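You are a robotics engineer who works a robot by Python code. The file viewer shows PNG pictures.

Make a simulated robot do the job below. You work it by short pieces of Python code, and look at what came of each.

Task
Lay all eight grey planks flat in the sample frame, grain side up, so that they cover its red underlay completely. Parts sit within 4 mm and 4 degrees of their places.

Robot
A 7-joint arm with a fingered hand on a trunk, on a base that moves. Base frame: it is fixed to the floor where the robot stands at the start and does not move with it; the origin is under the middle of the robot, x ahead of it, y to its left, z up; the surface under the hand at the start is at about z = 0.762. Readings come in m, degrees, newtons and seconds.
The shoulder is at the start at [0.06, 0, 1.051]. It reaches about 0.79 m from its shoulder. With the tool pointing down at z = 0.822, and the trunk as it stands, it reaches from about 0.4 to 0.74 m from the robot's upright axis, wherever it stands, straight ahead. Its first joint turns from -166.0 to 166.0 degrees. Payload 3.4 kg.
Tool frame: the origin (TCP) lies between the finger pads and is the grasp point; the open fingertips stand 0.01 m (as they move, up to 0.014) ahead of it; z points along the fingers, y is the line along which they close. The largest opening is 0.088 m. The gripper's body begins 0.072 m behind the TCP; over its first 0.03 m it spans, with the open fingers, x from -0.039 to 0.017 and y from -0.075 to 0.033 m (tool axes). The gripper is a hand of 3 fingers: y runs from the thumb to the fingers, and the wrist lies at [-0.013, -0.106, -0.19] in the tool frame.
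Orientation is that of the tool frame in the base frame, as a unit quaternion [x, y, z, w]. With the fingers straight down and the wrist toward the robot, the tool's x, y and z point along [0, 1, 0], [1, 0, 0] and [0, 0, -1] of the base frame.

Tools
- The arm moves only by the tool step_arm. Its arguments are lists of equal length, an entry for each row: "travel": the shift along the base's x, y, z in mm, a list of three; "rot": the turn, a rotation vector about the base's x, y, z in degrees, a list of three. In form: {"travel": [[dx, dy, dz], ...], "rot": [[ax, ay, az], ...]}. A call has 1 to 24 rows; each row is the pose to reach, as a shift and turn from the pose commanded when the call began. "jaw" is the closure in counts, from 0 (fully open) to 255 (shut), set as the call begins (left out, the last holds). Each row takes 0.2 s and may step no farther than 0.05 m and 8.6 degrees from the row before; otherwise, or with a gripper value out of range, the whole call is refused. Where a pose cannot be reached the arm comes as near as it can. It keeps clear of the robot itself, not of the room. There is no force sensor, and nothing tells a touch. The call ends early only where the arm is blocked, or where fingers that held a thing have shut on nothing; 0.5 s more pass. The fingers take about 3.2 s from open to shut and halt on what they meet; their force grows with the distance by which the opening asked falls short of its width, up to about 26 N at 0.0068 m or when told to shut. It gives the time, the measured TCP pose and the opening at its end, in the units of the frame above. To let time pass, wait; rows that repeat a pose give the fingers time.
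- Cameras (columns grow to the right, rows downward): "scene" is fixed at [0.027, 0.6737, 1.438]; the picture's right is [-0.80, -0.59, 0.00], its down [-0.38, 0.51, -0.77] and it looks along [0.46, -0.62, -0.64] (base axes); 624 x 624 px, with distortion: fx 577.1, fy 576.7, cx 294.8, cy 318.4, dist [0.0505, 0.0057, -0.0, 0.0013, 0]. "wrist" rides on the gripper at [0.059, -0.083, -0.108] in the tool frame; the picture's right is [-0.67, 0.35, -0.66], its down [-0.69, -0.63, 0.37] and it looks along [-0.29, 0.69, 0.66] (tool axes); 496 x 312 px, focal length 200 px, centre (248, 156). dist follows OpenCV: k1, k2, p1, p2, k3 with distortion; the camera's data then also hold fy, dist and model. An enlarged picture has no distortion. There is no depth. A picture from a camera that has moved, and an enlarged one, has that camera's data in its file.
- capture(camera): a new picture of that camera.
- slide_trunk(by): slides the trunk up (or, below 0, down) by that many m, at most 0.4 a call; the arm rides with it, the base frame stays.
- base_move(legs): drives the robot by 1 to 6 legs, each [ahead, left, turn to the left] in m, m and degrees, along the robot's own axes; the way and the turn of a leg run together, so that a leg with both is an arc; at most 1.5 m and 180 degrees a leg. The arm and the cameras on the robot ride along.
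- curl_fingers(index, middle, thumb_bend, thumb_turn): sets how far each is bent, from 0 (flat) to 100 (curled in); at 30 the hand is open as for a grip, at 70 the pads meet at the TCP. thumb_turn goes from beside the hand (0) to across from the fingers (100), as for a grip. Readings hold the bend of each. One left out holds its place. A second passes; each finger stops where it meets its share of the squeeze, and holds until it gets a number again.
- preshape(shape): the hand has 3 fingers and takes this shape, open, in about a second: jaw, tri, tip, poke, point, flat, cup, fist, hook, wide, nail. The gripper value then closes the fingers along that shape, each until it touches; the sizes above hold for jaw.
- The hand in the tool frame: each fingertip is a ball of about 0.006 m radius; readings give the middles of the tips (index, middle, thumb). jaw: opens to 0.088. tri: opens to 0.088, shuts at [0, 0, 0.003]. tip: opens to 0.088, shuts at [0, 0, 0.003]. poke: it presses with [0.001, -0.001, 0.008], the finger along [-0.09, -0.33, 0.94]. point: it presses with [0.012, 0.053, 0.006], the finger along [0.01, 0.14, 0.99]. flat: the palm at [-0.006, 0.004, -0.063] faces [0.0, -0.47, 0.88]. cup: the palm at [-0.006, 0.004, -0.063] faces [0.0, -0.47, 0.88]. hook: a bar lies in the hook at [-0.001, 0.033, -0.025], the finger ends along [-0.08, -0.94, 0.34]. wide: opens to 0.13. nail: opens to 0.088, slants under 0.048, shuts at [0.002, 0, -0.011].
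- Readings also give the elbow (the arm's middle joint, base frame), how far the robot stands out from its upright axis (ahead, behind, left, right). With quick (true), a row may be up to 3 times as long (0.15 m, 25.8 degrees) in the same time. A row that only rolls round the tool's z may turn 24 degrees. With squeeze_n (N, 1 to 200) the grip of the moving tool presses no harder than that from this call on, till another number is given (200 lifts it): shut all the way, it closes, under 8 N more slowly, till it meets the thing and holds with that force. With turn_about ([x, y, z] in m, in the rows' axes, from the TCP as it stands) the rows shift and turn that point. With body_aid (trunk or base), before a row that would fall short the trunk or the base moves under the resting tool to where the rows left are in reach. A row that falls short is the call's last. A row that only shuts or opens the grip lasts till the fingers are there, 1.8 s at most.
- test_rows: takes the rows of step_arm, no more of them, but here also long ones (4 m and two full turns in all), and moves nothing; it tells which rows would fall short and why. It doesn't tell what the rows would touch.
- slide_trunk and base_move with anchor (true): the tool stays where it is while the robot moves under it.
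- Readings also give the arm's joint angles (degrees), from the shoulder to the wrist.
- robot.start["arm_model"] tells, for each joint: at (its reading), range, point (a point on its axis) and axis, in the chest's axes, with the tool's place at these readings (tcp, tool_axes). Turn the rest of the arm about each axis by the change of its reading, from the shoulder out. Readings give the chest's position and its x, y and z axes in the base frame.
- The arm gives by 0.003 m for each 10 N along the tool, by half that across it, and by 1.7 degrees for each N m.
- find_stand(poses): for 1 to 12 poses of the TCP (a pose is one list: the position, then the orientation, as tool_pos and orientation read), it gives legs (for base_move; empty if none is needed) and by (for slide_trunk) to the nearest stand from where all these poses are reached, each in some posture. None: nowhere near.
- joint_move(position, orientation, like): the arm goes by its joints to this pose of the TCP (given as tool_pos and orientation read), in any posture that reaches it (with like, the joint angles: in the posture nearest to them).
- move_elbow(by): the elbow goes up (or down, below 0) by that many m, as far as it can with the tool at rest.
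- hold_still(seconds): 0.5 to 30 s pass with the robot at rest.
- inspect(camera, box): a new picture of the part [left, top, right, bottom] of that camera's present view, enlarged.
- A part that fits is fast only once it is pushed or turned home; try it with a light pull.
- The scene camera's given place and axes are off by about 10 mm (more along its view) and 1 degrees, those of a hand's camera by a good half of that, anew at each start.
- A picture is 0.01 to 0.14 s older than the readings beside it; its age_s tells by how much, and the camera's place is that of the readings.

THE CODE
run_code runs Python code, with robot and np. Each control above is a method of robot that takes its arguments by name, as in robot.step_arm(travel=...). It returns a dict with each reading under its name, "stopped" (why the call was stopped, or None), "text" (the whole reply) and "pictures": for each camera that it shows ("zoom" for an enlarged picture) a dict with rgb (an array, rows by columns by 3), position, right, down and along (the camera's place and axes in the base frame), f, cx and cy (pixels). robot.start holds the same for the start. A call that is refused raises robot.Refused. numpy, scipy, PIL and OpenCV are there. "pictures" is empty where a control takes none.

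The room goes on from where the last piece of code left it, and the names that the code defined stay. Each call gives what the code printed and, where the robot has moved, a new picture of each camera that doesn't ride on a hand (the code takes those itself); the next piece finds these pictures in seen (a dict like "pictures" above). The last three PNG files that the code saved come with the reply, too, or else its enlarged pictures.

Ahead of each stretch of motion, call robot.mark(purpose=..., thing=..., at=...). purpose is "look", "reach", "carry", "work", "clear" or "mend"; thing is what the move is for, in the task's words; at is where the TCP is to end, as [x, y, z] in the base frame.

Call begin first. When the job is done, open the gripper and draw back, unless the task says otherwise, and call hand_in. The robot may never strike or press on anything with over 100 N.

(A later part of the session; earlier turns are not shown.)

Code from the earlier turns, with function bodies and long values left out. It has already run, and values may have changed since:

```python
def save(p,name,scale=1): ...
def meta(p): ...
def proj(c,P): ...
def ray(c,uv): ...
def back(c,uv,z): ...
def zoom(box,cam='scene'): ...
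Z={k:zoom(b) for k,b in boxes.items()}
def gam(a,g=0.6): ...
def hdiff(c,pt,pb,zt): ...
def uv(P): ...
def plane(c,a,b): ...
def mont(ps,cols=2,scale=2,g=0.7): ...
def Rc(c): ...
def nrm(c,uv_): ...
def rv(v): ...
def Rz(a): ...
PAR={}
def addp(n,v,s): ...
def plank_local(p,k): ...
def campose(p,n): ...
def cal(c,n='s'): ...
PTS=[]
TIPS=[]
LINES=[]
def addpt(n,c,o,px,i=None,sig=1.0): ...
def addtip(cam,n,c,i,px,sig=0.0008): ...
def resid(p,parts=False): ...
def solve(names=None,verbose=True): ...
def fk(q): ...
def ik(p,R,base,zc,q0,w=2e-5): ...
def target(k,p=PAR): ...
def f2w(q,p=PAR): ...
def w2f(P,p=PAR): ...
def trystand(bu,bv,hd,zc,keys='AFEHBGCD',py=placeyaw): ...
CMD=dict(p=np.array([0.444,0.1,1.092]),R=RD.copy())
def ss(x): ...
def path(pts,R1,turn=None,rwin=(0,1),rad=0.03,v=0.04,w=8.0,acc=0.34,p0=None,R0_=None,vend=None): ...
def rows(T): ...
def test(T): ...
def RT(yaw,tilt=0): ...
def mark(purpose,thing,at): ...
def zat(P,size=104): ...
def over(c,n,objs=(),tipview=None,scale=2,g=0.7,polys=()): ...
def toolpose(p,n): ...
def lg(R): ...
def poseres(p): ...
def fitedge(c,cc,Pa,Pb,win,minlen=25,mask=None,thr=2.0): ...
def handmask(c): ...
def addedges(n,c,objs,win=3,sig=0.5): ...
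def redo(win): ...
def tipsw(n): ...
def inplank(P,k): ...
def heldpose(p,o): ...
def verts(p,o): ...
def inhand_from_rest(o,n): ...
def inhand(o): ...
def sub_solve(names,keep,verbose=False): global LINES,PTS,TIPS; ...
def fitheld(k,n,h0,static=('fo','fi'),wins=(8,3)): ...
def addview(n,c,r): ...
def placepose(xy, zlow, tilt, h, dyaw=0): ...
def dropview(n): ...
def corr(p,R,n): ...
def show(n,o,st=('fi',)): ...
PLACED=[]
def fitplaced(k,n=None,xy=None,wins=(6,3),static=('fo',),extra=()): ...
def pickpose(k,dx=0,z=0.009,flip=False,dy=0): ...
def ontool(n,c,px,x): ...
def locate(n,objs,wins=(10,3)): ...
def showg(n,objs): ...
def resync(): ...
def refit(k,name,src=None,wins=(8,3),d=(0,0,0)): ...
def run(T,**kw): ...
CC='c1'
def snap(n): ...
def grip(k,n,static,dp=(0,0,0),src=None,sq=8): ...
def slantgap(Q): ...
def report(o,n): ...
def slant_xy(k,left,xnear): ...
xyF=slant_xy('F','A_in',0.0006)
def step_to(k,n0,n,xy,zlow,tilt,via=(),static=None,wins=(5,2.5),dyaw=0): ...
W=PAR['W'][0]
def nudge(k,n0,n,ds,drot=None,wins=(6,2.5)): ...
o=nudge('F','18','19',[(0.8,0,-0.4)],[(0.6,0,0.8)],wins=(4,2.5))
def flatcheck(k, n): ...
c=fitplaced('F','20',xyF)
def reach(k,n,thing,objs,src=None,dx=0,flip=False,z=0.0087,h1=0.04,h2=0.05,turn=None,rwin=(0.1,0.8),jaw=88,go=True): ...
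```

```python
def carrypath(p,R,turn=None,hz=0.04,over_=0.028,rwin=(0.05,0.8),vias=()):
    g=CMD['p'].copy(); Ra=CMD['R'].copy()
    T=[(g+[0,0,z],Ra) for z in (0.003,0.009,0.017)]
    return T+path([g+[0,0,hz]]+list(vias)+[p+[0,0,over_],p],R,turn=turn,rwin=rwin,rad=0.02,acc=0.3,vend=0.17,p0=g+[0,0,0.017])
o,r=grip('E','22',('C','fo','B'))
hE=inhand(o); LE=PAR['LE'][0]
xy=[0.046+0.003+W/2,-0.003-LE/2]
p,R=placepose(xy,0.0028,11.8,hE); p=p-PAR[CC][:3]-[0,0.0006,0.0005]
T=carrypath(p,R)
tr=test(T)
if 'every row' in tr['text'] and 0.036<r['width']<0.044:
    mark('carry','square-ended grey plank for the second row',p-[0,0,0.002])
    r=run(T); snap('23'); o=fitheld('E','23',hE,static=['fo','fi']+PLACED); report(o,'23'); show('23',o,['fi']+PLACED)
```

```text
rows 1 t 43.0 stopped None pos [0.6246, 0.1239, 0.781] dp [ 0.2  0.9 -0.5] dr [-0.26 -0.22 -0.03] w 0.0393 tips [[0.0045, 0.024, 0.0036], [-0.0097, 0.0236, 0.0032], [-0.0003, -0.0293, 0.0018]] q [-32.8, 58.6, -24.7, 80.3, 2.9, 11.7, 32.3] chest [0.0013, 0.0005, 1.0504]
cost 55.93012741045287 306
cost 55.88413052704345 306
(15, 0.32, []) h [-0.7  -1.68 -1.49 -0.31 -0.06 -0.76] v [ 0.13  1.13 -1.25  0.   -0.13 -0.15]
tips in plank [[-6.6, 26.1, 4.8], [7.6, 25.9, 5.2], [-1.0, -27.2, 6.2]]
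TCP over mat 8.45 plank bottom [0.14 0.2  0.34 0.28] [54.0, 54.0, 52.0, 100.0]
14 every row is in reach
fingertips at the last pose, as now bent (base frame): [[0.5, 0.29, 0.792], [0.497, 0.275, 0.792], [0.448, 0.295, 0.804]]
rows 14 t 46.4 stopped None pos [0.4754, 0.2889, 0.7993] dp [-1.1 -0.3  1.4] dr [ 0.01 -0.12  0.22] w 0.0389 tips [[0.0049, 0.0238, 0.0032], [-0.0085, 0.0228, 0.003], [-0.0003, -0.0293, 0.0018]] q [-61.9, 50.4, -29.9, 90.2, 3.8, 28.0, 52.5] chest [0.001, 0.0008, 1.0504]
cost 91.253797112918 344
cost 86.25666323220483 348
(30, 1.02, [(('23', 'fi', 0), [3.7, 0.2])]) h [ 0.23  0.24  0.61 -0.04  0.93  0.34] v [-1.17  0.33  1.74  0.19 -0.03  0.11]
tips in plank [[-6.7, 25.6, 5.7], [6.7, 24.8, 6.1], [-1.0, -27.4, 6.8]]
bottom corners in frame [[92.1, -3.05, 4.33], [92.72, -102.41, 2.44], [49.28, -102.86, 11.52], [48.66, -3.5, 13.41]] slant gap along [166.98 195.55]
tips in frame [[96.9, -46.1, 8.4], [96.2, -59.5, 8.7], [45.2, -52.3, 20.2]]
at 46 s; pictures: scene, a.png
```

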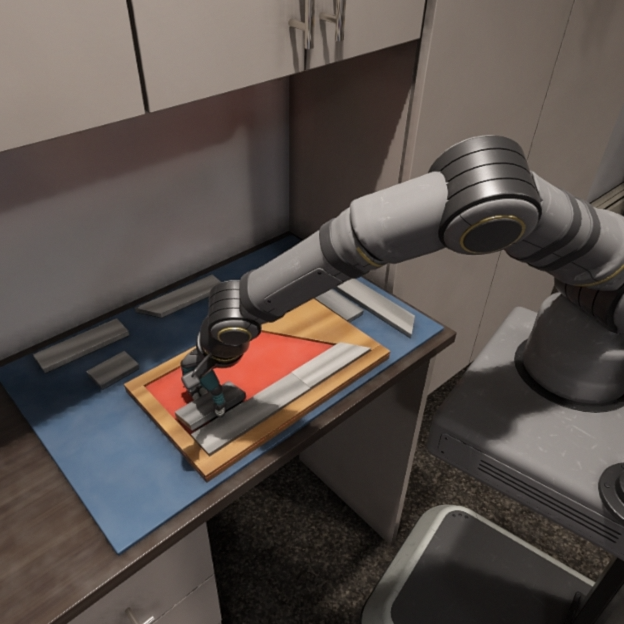

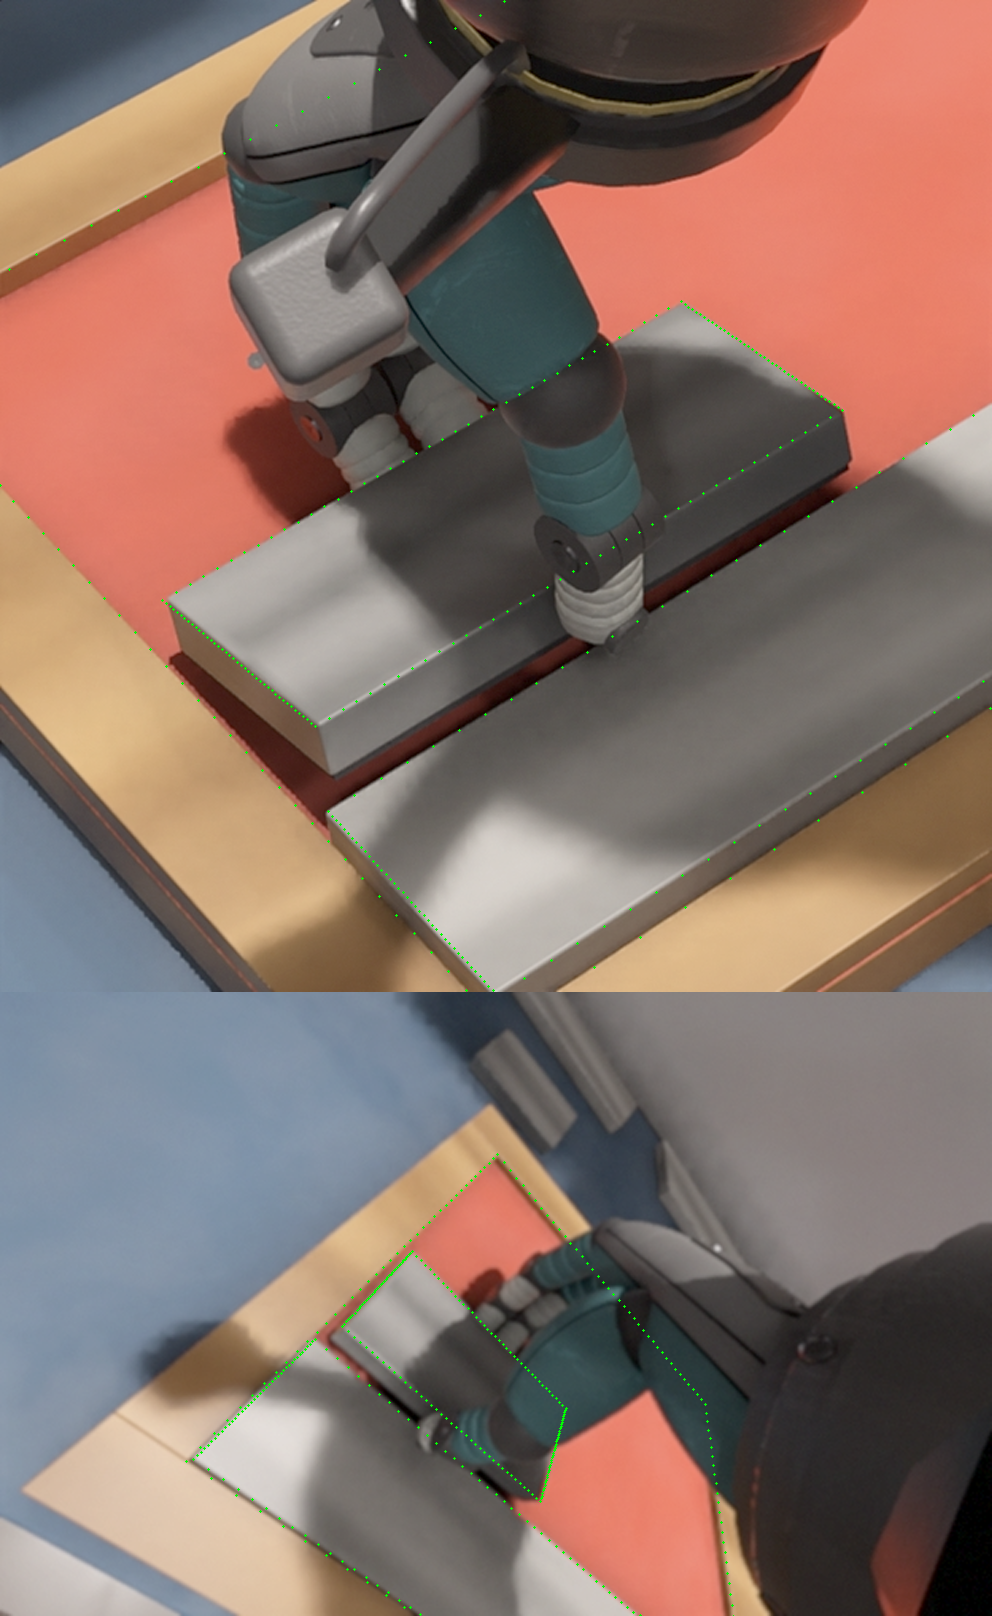

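```python
def sub_solve(names,keep,verbose=False):
    global LINES,PTS,TIPS
    import io,contextlib
    sv=LINES,PTS,TIPS; LINES=[x for x in LINES if keep(x)];PTS=[];TIPS=[]; bad=[]
    try:
        for it in range(6):
            with contextlib.redirect_stdout(io.StringIO()): solve(names,False)
            l=resid(PAR,True)[2]
            if not len(l) or abs(l).max()<1.8 or it==5: break
            bad.append(LINES.pop(int(abs(l).max(1).argmax())))
        out=(len(l),round(float(np.std(l)),2) if len(l) else None,[x[:3] for x in bad])
    finally: LINES,PTS,TIPS=sv
    LINES[:]=[x for x in LINES if not any(x is b for b in bad)]
    return out
o=fitheld('E','23',inhand(o),static=['fo','fi']+PLACED,wins=(3,2.5)); report(o,'23')
xy=[0.046+0.0014+W/2,-0.0003-LE/2]
o=step_to('E','23','24',xy,0.0009,11.8,via=[([xy[0]+0.0004,xy[1]-0.0015],0.0015,11.8)]); show('24',o,['fi']+PLACED)
```

```text
(27, 0.55, [('23', 'fi', 0), ('23', 'fo', 0), ('23', 'fo', 3)]) h [-0.59  0.48  0.45  0.33  0.26  0.28] v [-1.09  0.26  1.37  0.15 -0.15  0.15]
tips in plank [[-7.2, 25.2, 5.9], [6.2, 24.3, 6.4], [-1.8, -27.9, 7.4]]
bottom corners in frame [[92.42, -3.57, 3.85], [93.49, -102.91, 1.45], [49.98, -103.59, 10.19], [48.91, -4.25, 12.58]] slant gap along [165.97 194.34]
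tips in frame [[97.0, -46.2, 8.0], [96.3, -59.6, 8.4], [45.3, -52.4, 19.8]]
rows 2 t 47.1 stopped None pos [0.4761, 0.2945, 0.7979] dp [-0.2  1.4  1.6] dr [-0.25  0.07  0.24] w 0.0389 tips [[0.0049, 0.0238, 0.0032], [-0.0085, 0.0228, 0.003], [-0.0003, -0.0293, 0.0018]] q [-62.1, 52.1, -30.1, 87.1, 3.7, 31.5, 53.3] chest [0.001, 0.0007, 1.0504]
(28, 0.51, [('24', 'fo', 0), ('24', 'fo', 3)]) h [-0.09 -0.13 -0.15 -0.09  0.02  0.02] v [-0.82  0.1   1.66 -0.04  0.12  0.17]
tips in plank [[-7.2, 25.3, 5.8], [6.2, 24.4, 6.3], [-1.9, -27.7, 7.2]]
bottom corners in frame [[91.89, -0.52, 1.08], [91.96, -99.9, 1.45], [48.56, -99.9, 10.77], [48.49, -0.52, 10.39]] slant gap along [170.   198.99]
tips in frame [[96.2, -43.0, 6.3], [95.4, -56.3, 7.0], [44.6, -48.3, 18.8]]
at 47 s; pictures: scene, a.png
```

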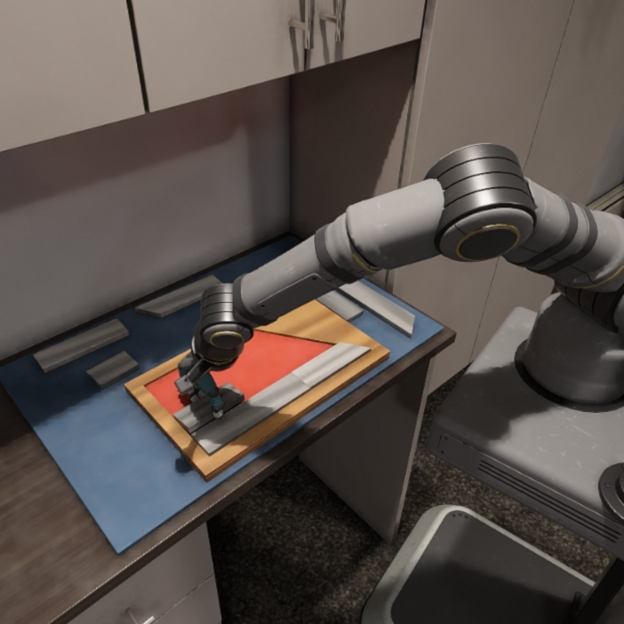

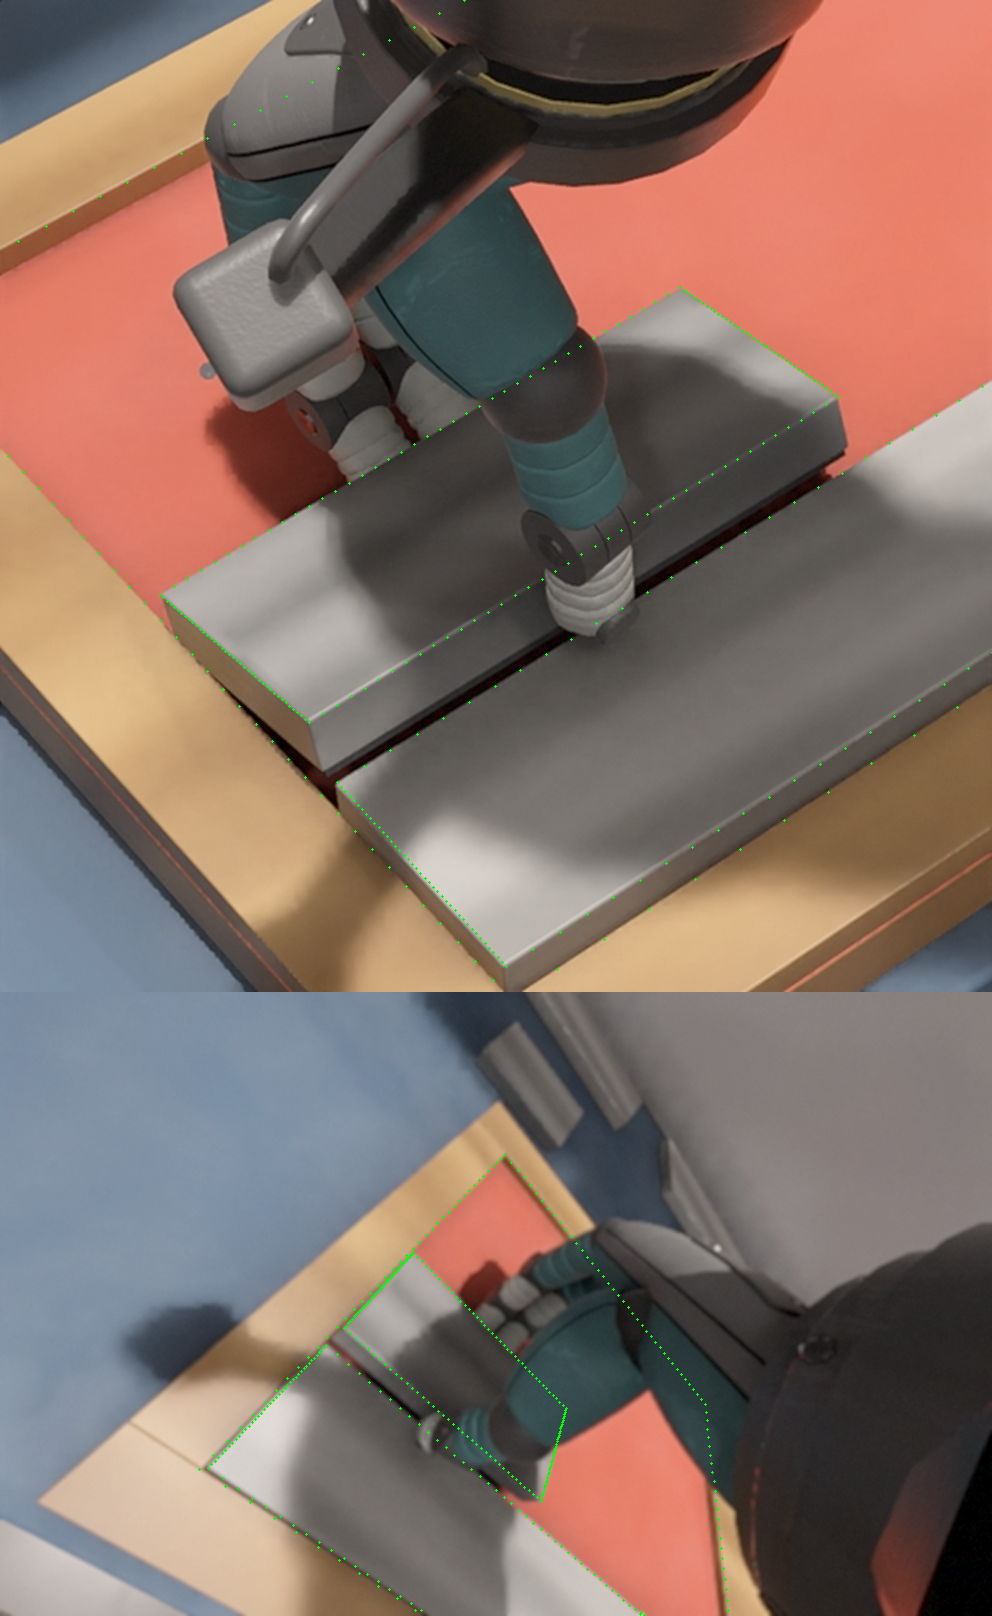

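```python
def framecheck():
    out=[]
    for k,b in {'f1':[115,365,235,485],'f2':[225,280,329,384],'f3':[296,285,400,389]}.items():
        c=zoom(b); cc=cal(c); Q=verts(PAR,'fo')[:4]
        for i in range(4):
            f=fitedge(c,cc,Q[i],Q[(i+1)%4],3); f0=fitedge(Z[k],cal(Z[k]),Q[i],Q[(i+1)%4],3)
            if f and f0:
                a=w2f(back(cc,f[0],Q[0,2])).mean(0); b_=w2f(back(cal(Z[k]),f0[0],Q[0,2])).mean(0); out.append((k,i,round(float((a-b_)[1-i%2]*1000),2)))
    print('frame shift',out)
mark('clear','square-ended grey plank for the second row',CMD['p'])
r=run([(CMD['p'],CMD['R'])],jaw=106); snap('25'); c=fitplaced('E','25',xy); flatcheck('E','25'); framecheck()
save(gam(c['rgb'],0.7),'a.png',1.6)
```

```text
rows 1 t 48.4 stopped None pos [0.4754, 0.2921, 0.799] dp [-0.9 -1.   2.7] dr [-0.18 -0.02  0.23] w 0.0504 tips [[0.0049, 0.0302, 0.0034], [-0.0089, 0.0309, 0.0036], [0.0001, -0.0332, 0.0031]] q [-62.3, 52.0, -30.2, 87.3, 3.6, 31.4, 53.4] chest [-0.0009, 0.0016, 1.0505]
(16, 0.54, []) E_in [[90.92, -0.44, 10.47], [91.02, -99.82, 10.47], [46.64, -99.87, 10.47], [46.54, -0.49, 10.47]]
(20, 0.69, [('25', 'fo', 3), ('25', 'fo', 0)]) h [ 0.01 -0.46 -0.21  0.95  0.02 -0.28] v [-1.52  0.47  1.92 -0.05 -0.03  0.2 ]
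tips in plank [[-7.6, 33.0, 4.6], [6.2, 33.8, 4.6], [-2.4, -28.7, 19.1]]
bottom corners in frame [[91.11, -0.58, 0.32], [90.9, -99.96, 0.26], [46.52, -99.87, -0.5], [46.73, -0.49, -0.44]] slant gap along [170.65 200.38]
tips in frame [[101.7, -42.7, 5.1], [102.5, -56.5, 5.1], [39.8, -47.8, 18.5]]
frame shift [('f1', 0, 0.01), ('f1', 1, -0.0), ('f1', 3, -0.0), ('f2', 2, -0.04), ('f3', 2, -0.0), ('f3', 3, -0.0)]
at 48 s; pictures: scene, a.png
```

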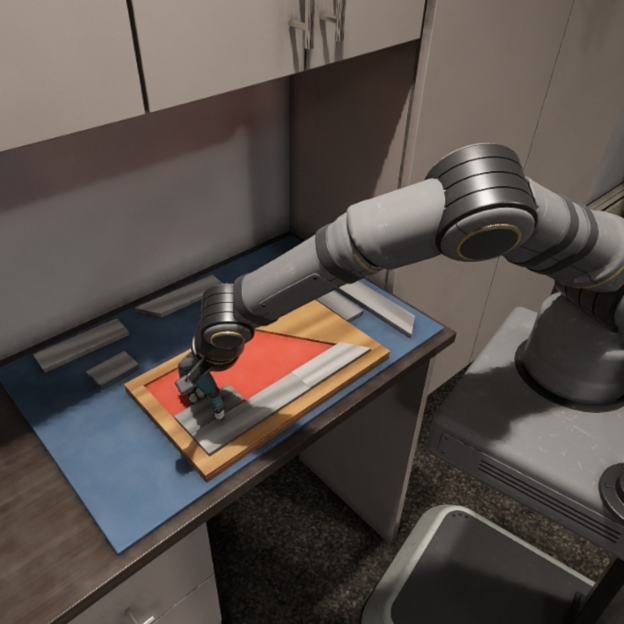

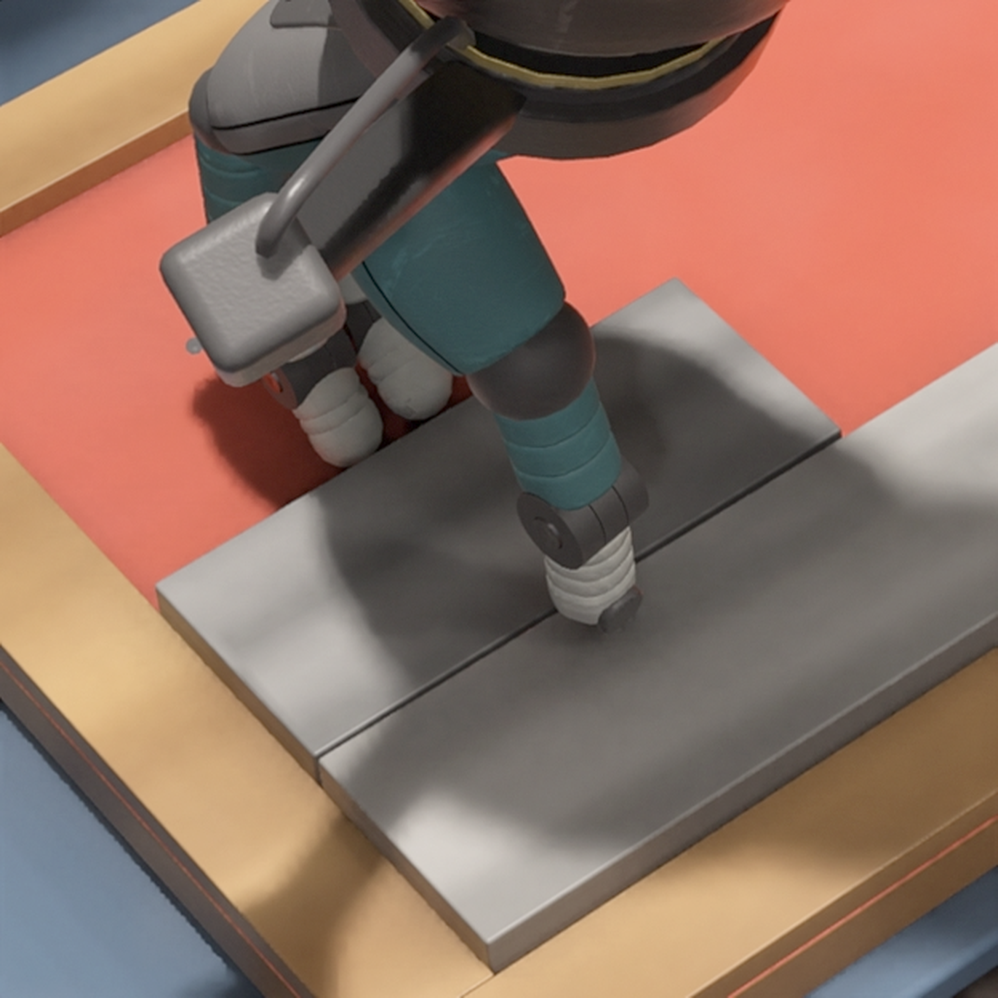

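```python
Rf=Rz(PAR['fr'][2])
def rel(ds): return [(CMD['p']+Rf@np.array(d)/1000,CMD['R']) for d in ds]
T=rel([(-3.5,0,1.2),(-6.8,0,1.3),(-8.6,0,1.3)])
mark('work','square-ended grey plank for the second row',T[-1][0])
r=run(T); snap('26'); c=fitplaced('E','26',[0.045+W/2,-0.0005-LE/2]); fitplaced('A'); fitplaced('F'); framecheck(); print((w2f(tipsw('26'))*1000).round(1))
save(gam(c['rgb'],0.7),'a.png',1.6)
```

```text
rows 3 t 49.7 stopped None pos [0.4673, 0.2966, 0.8002] dp [-0.5  1.8  2.6] dr [-0.18 -0.02  0.23] w 0.052 tips [[0.0045, 0.0324, 0.0036], [-0.0089, 0.0314, 0.0034], [0.0001, -0.0332, 0.0031]] q [-63.8, 51.2, -30.6, 88.7, 3.4, 31.3, 54.3] chest [-0.0005, 0.0017, 1.0505]
(15, 0.55, []) E_in [[90.36, -0.44, 10.47], [90.0, -99.82, 10.47], [45.62, -99.66, 10.47], [45.98, -0.28, 10.47]]
(4, 0.49, []) A_in [[45.86, -1.07, 10.47], [45.19, -190.61, 10.47], [0.8, -190.45, 10.47], [1.48, -0.91, 10.47]]
(4, 0.18, []) F_in [[46.11, -190.5, 10.47], [45.69, -300.14, 10.47], [1.19, -329.61, 10.47], [1.72, -190.33, 10.47]]
frame shift [('f1', 0, 0.02), ('f1', 1, 0.0), ('f1', 3, 0.0), ('f2', 2, -0.05), ('f3', 2, -0.01), ('f3', 3, 0.0)]
[[ 95.3 -41.8   5.6]
 [ 94.5 -55.2   6.3]
 [ 31.3 -46.3  19.7]]
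at 50 s; pictures: scene, a.png
```

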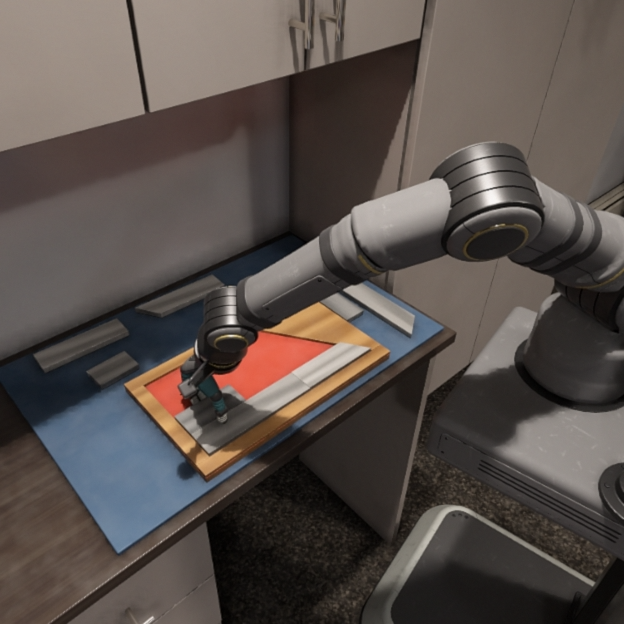

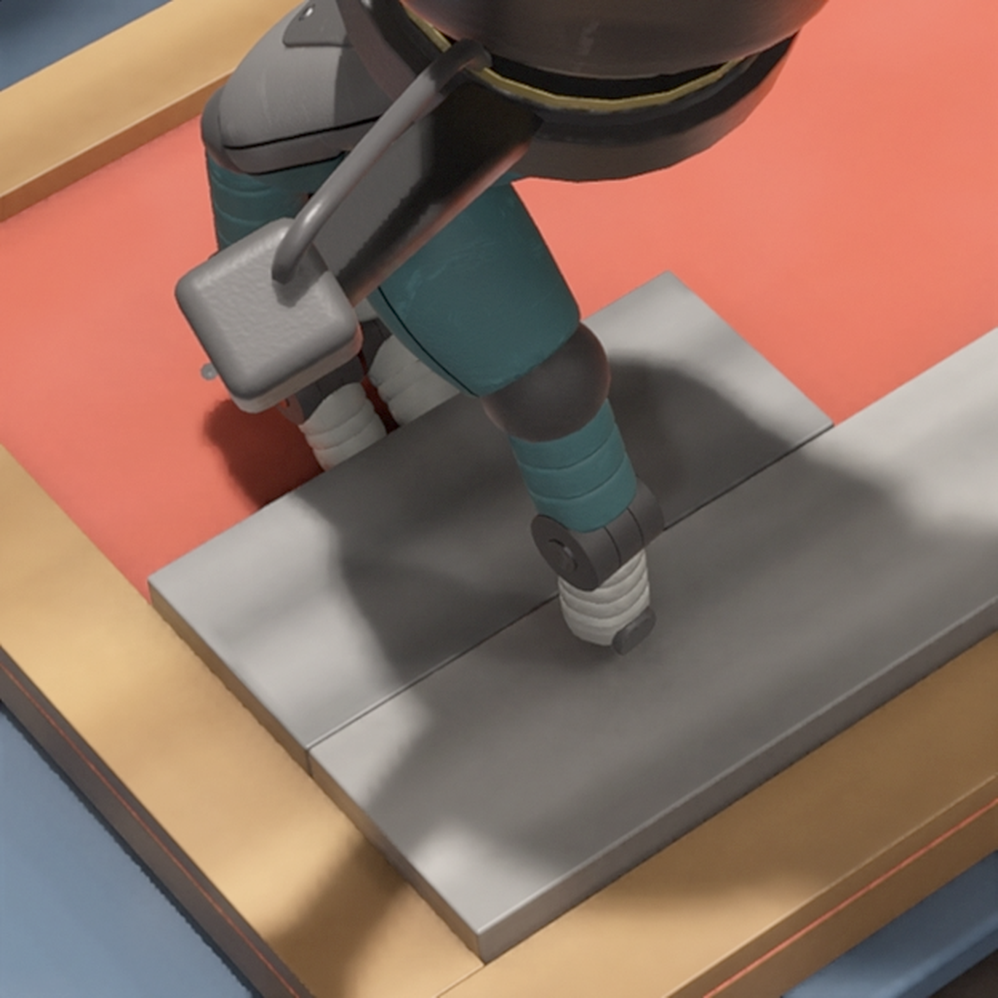

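```python
def reach(k,n,thing,objs,src=None,dx=0,flip=False,z=0.0087,h1=0.04,h2=0.05,turn=None,rwin=(0.1,0.8),jaw=88,go=True,pre=(),off=(0,0,0)):
    g,R=pickpose(src or k,dx=dx,z=z,flip=flip); g=g+off; pre=list(pre); p0=pre[-1][0] if pre else CMD['p']
    T=pre+path([p0+[0,0,h1],g+[0,0,h2],g],R,turn=turn,rwin=rwin,rad=0.03,vend=0.22,p0=p0)
    tr=test(T); print(len(T))
    if 'every row' not in tr['text'] or not go: return T
    mark('reach',thing,g)
    r=run(T,jaw=jaw); snap(n); locate(n,objs); print(inplank(tipsw(n),src or k).tolist(),'TCP',inplank(toolpose(PAR,n)[0],src or k)); showg(n,[src or k])
T=rel([(-1.8,0,0)]); mark('work','square-ended grey plank for the second row',T[-1][0]); run(T)
fitplaced('E');fitplaced('A');framecheck()
T=reach('H','27','long slanted grey plank for the second row',['H','G','fo'],dx=0.017,z=0.0092,pre=rel([(4,0,2)]),jaw=92)
```

```text
rows 1 t 50.2 stopped None pos [0.466, 0.2958, 0.8] dp [-0.1  0.6  2.4] dr [-0.18 -0.02  0.23] w 0.0522 tips [[0.0045, 0.0324, 0.0036], [-0.0087, 0.0319, 0.0034], [0.0001, -0.0332, 0.0031]] q [-63.9, 51.2, -30.7, 88.9, 3.4, 31.2, 54.5] chest [-0.0005, 0.0017, 1.0505]
(4, 0.18, []) E_in [[90.15, -0.47, 10.47], [89.86, -99.85, 10.47], [45.47, -99.72, 10.47], [45.77, -0.34, 10.47]]
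(4, 0.49, []) A_in [[45.61, -1.06, 10.47], [45.1, -190.6, 10.47], [0.71, -190.48, 10.47], [1.22, -0.94, 10.47]]
frame shift [('f1', 0, 0.02), ('f1', 1, 0.0), ('f1', 3, 0.01), ('f2', 2, -0.05), ('f3', 2, -0.01), ('f3', 3, 0.0)]
19 every row is in reach
fingertips at the last pose, as now bent (base frame): [[0.398, -0.125, 0.781], [0.384, -0.122, 0.781], [0.406, -0.06, 0.781]]
19
rows 19 t 54.4 stopped None pos [0.4004, -0.0944, 0.7845] dp [ 0.7 -1.5  2.5] dr [0.01 0.11 0.2 ] w 0.0557 tips [[0.0044, 0.0331, 0.003], [-0.0094, 0.0341, 0.0032], [-0.0001, -0.0335, 0.0034]] q [-51.8, 57.0, -55.0, 117.5, 14.7, 37.2, 96.5] chest [-0.0005, 0.0013, 1.0505]
(16, 0.43, [('27', 'G', 0)]) v [1.62 0.21 1.61 0.09 0.02 0.13]
[[9.9, 33.1, 8.8], [23.7, 34.1, 8.6], [14.7, -33.5, 8.4]] TCP [14.4 -0.  11.8]
at 54 s; pictures: scene, a.png
```

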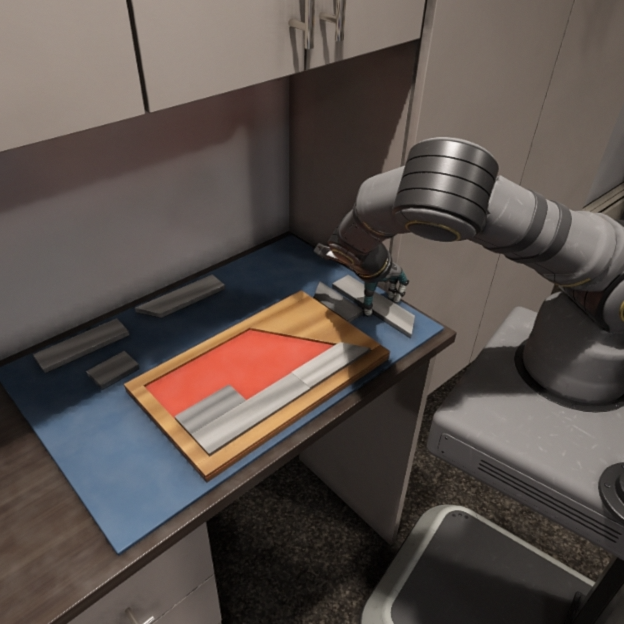

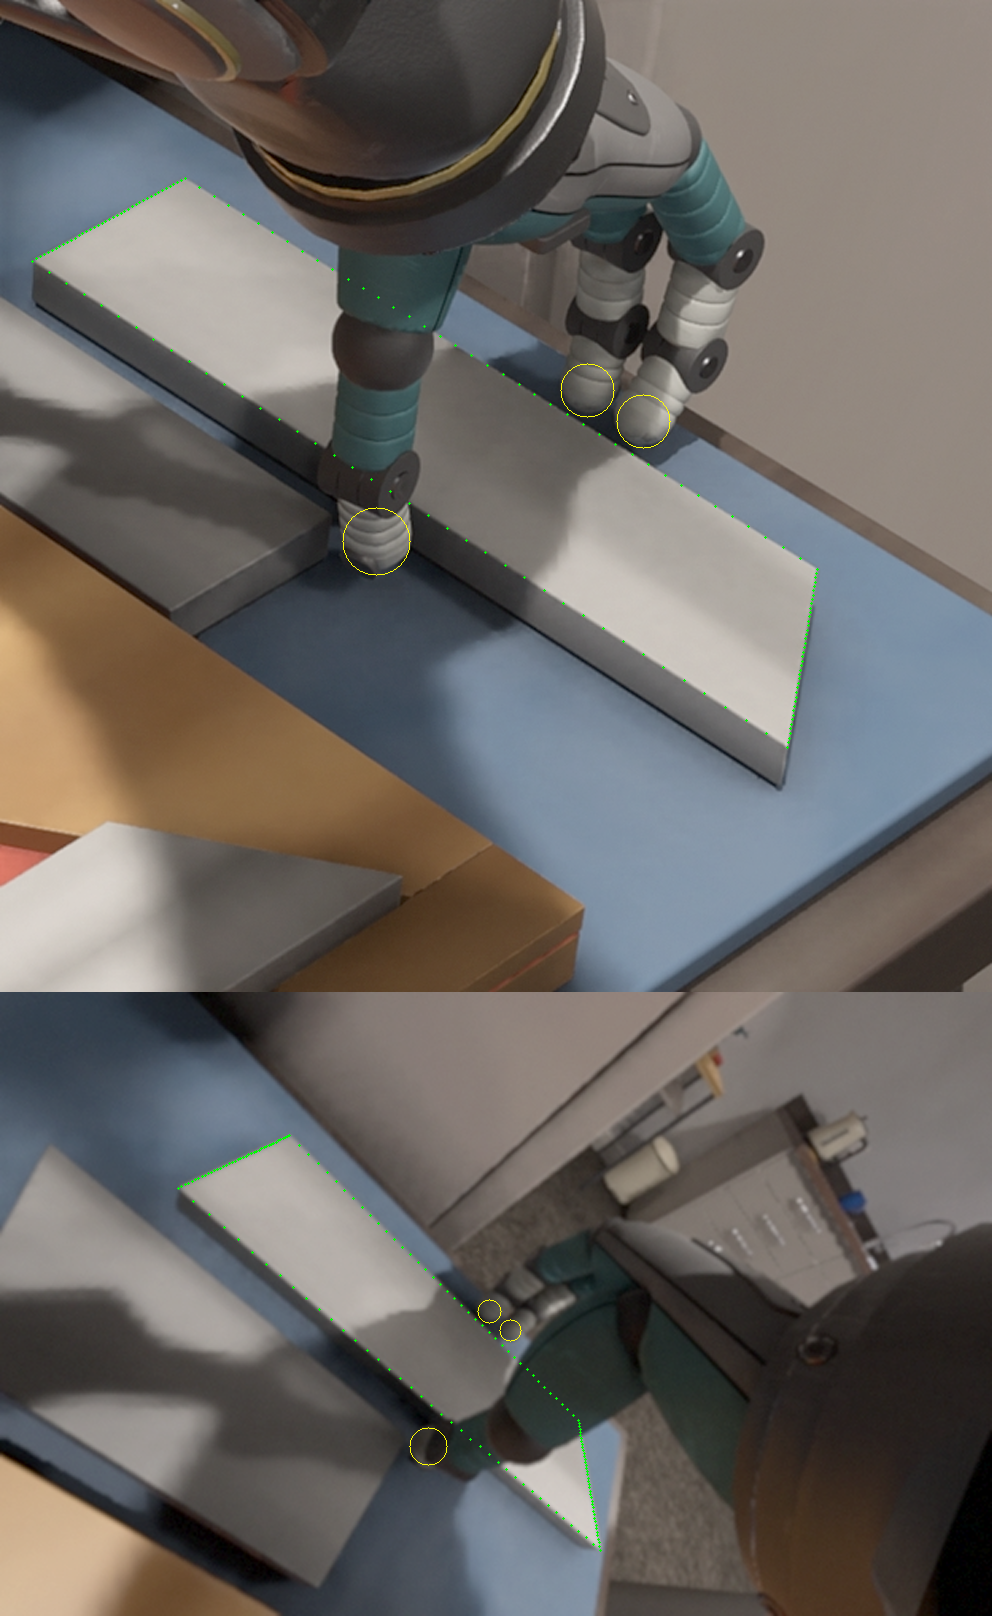

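```python
for k in 'AFE': fitplaced(k)
mark('reach','long slanted grey plank for the second row',CMD['p']+[0,0,-0.003])
o,r=grip('H','28',('G','fo'),dp=(0,0,-0.003),sq=10)
hH=inhand(o); LH=PAR['LH'][0]
xyH=slant_xy('H','E_in',0.0468); print(xyH)
p,R=placepose(xyH+[0,-0.001],0.014,11.8,hH); p=p-PAR[CC][:3]-[0,0.0005,0.001]
T=carrypath(p,R,hz=0.05,over_=0.02,rwin=(0.14,0.9)); tr=test(T); print(len(T))
for p_,R_ in T[::2]:
    Q=plank_local(PAR,'H')@(R_@hH[1]).T+p_+R_@hH[0]; print(uv(Q)[:,1].min().round(3),(Q[:,2].min()-PAR['zm'][0]).round(3),end=' | ')
show('28',o,['G'])
```

```text
(4, 0.55, []) A_in [[45.57, -1.06, 10.47], [45.09, -190.6, 10.47], [0.71, -190.48, 10.47], [1.19, -0.94, 10.47]]
(4, 0.18, []) F_in [[46.1, -190.54, 10.47], [45.68, -300.19, 10.47], [1.19, -329.66, 10.47], [1.71, -190.37, 10.47]]
(4, 0.19, []) E_in [[90.1, -0.47, 10.47], [89.83, -99.84, 10.47], [45.44, -99.72, 10.47], [45.72, -0.34, 10.47]]
rows 5 t 55.7 stopped None pos [0.3999, -0.0932, 0.7803] dp [ 0.2 -0.3  1.3] dr [0.  0.  0.2] w 0.0403 tips [[0.0049, 0.0254, 0.0028], [-0.0092, 0.0262, 0.0025], [0.0001, -0.0272, 0.002]] q [-51.6, 57.4, -54.5, 117.4, 15.0, 36.8, 96.6] chest [-0.0005, 0.0013, 1.0505]
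(20, 0.34, [('28', 'G', 0)]) h [-0.43  0.75  0.97 -0.08 -0.05 -0.11] v [ 0.84  0.47  0.98  0.04 -0.02  0.09]
tips in plank [[10.6, 25.2, 5.4], [24.7, 26.0, 5.7], [15.6, -27.4, 6.1]]
TCP over mat 8.18 plank bottom [-0.09  0.02  0.13  0.01] [52.0, 52.0, 52.0, 100.0]
length clearance 1.19
[ 0.069  -0.1925]
21 every row is in reach
fingertips at the last pose, as now bent (base frame): [[0.464, 0.136, 0.803], [0.463, 0.122, 0.803], [0.414, 0.141, 0.814]]
21
-0.033 0.001 | -0.033 0.015 | -0.029 0.043 | -0.004 0.047 | 0.017 0.046 | 0.041 0.046 | 0.069 0.045 | 0.087 0.044 | 0.107 0.044 | 0.129 0.037 | 0.13 0.024 |
at 56 s; pictures: scene, a.png
```

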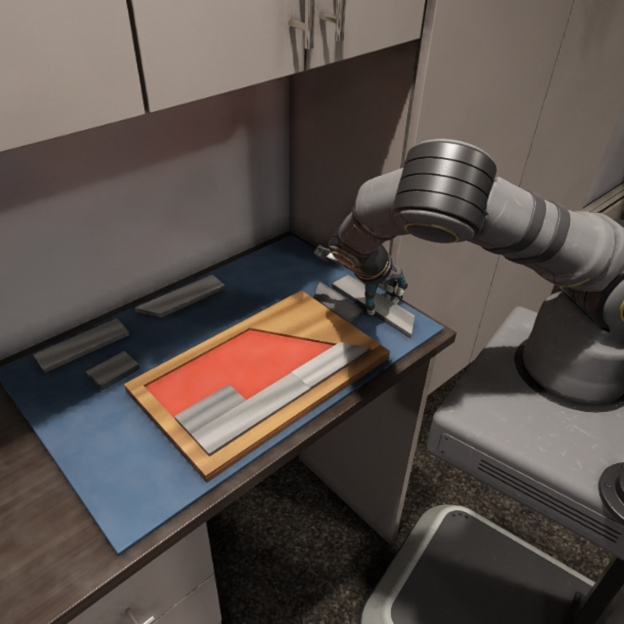

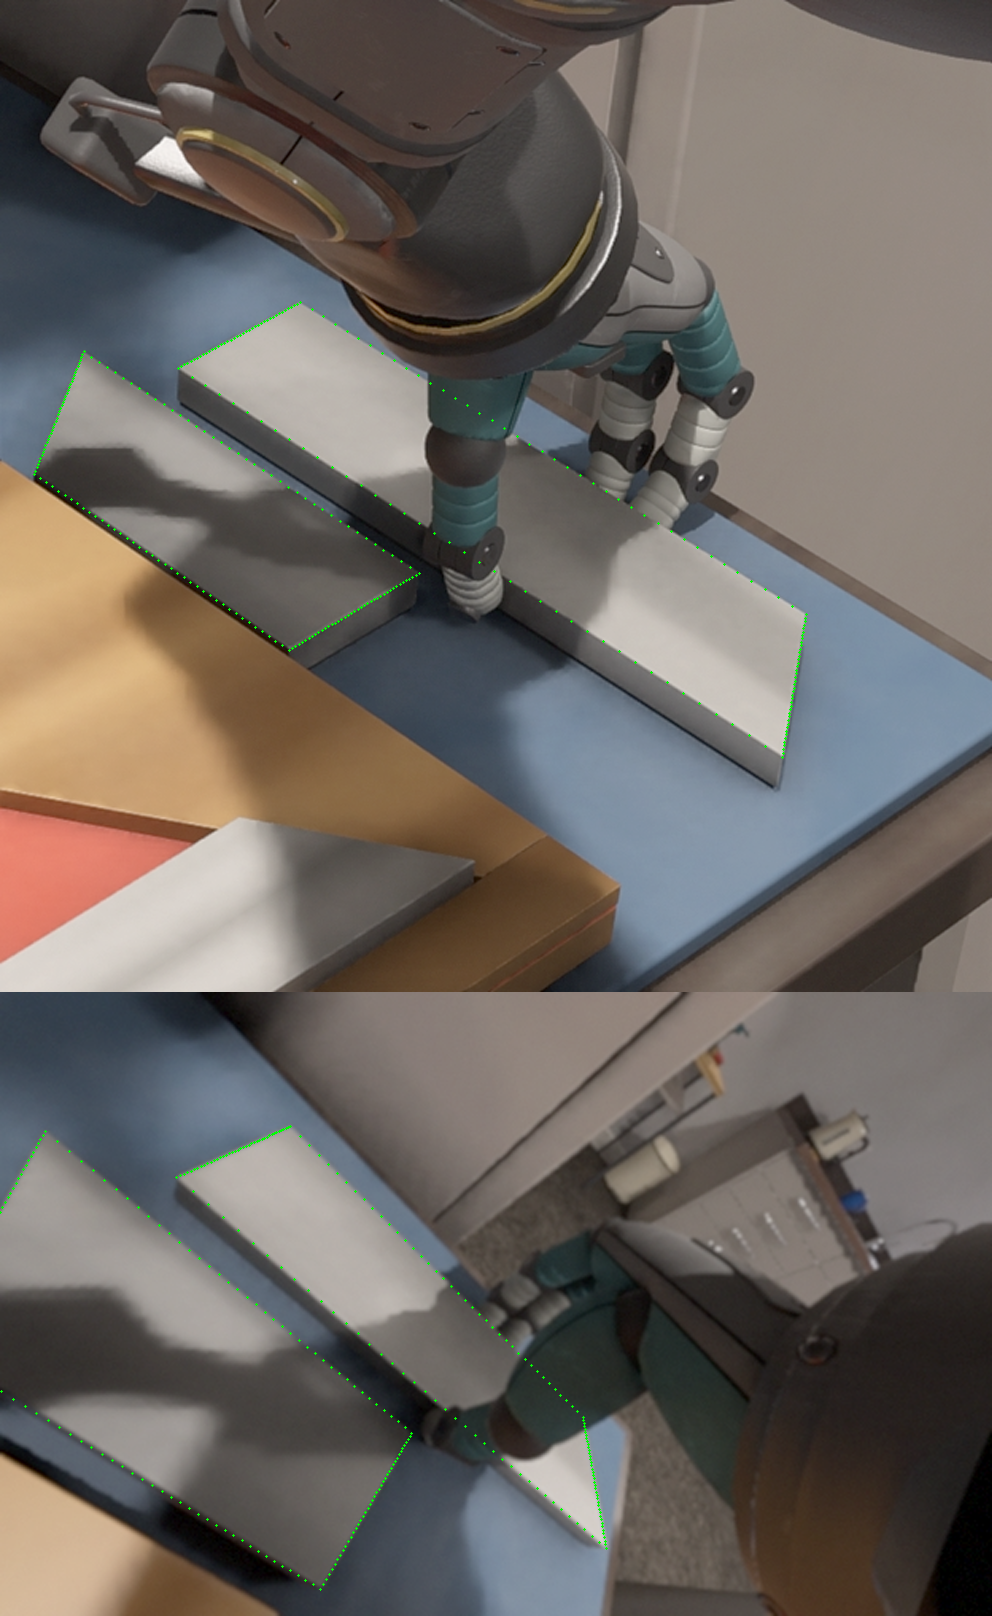

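```python
p,R=placepose(xyH+[0.0005,-0.003],0.0085,11.8,hH); p=p-PAR[CC][:3]-[0,0.0005,0.0008]
T=carrypath(p,R,hz=0.05,over_=0.025,rwin=(0.14,0.87))
mark('carry','long slanted grey plank for the second row',p-[0,0,0.0075])
r=run(T); snap('29'); o=fitheld('H','29',hH,static=['fo','fi']+PLACED,wins=(8,4,2.5)); report(o,'29'); show('29',o,['fi']+PLACED)
```

```text
rows 21 t 60.4 stopped None pos [0.438, 0.1354, 0.807] dp [-2.2  2.1  3.2] dr [-0.02 -0.2  -0.11] w 0.0388 tips [[0.0049, 0.0249, 0.0046], [-0.0093, 0.0257, 0.003], [-0.0003, -0.027, 0.0026]] q [-49.9, 31.5, -28.8, 121.4, -6.3, 9.9, 45.2] chest [-0.0005, 0.0014, 1.0505]
(37, 0.52, [('29', 'fo', 3)]) h [-0.83 -0.49  1.03 -0.05 -2.9  -0.29] v [-0.4   1.77  2.25  0.06 -0.18 -0.16]
tips in plank [[9.8, 25.2, 4.2], [24.1, 26.1, 5.1], [15.6, -26.7, 5.7]]
bottom corners in frame [[90.02, -103.35, 4.45], [90.74, -272.53, 12.98], [47.39, -301.86, 23.43], [46.55, -103.08, 13.41]] slant gap along [-1.81 -2.19]
tips in frame [[94.2, -205.0, 13.1], [95.4, -219.2, 14.5], [43.8, -210.3, 25.3]]
at 60 s; pictures: scene, a.png
```

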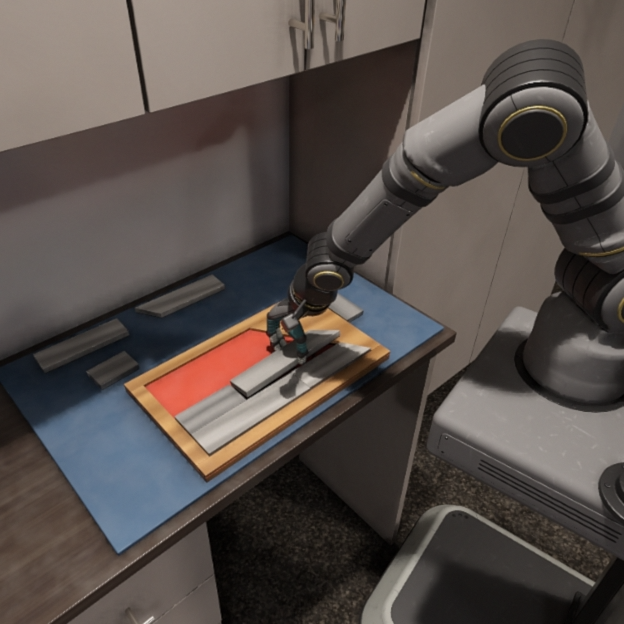

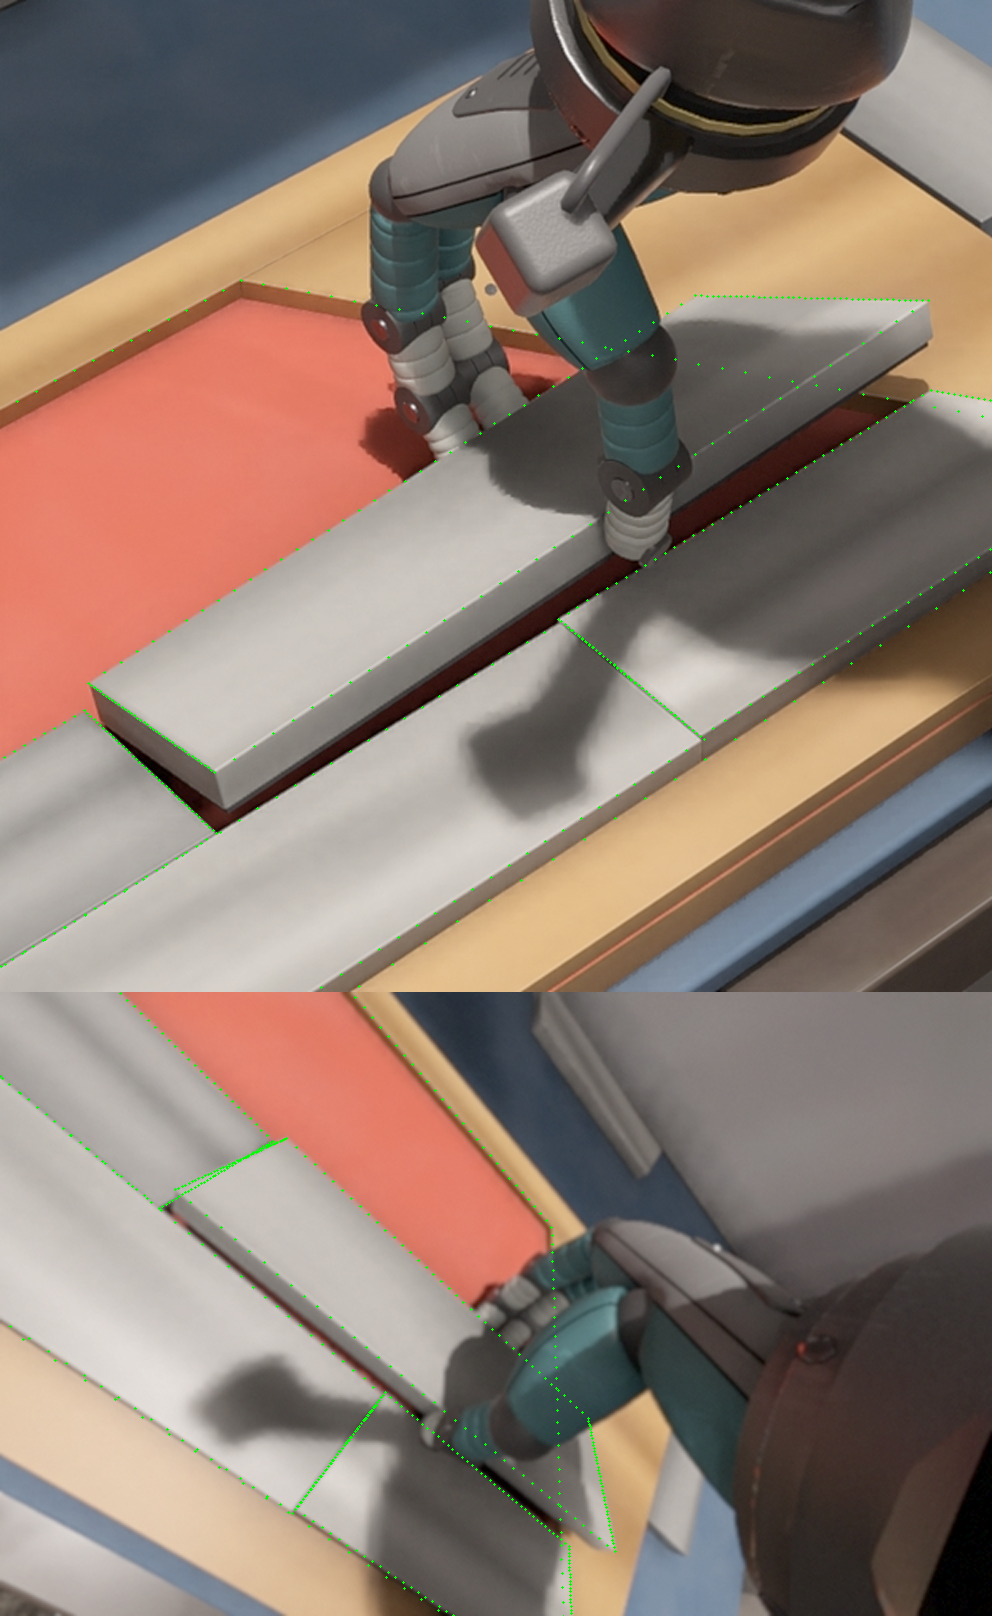

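```python
x=0.0470+W/2
o=step_to('H','29','30',[x,-0.0998-LH/2],0.0012,11.8,via=[([x,-0.1012-LH/2],0.0075,11.8),([x,-0.0997-LH/2],0.0062,11.8),([x,-0.0997-LH/2],0.0037,11.8)],wins=(8,4,2.5)); show('30',o,['fi']+PLACED)
```

```text
rows 4 t 61.5 stopped None pos [0.4401, 0.136, 0.7983] dp [-1.6  0.1  3.1] dr [-0.2  -0.12  0.19] w 0.0388 tips [[0.0052, 0.0249, 0.0038], [-0.0093, 0.0257, 0.003], [-0.0003, -0.027, 0.0026]] q [-44.7, 31.8, -24.3, 121.8, -5.1, 6.7, 43.3] chest [-0.0008, 0.0015, 1.0506]
(34, 0.5, [('30', 'fo', 3)]) h [ 0.16 -0.17 -0.07  1.01 -1.5  -0.2 ] v [-0.56  0.39  3.05 -0.16 -0.09  0.12]
tips in plank [[9.8, 25.5, 4.2], [24.3, 26.4, 3.9], [16.0, -26.3, 5.7]]
bottom corners in frame [[90.74, -101.11, -0.4], [91.85, -270.42, 4.77], [48.45, -300.07, 14.02], [47.14, -101.14, 7.95]] slant gap along [-0.44 -1.11]
tips in frame [[95.4, -202.8, 6.2], [96.4, -217.3, 6.2], [44.8, -209.0, 17.6]]
at 61 s; pictures: scene, a.png
```

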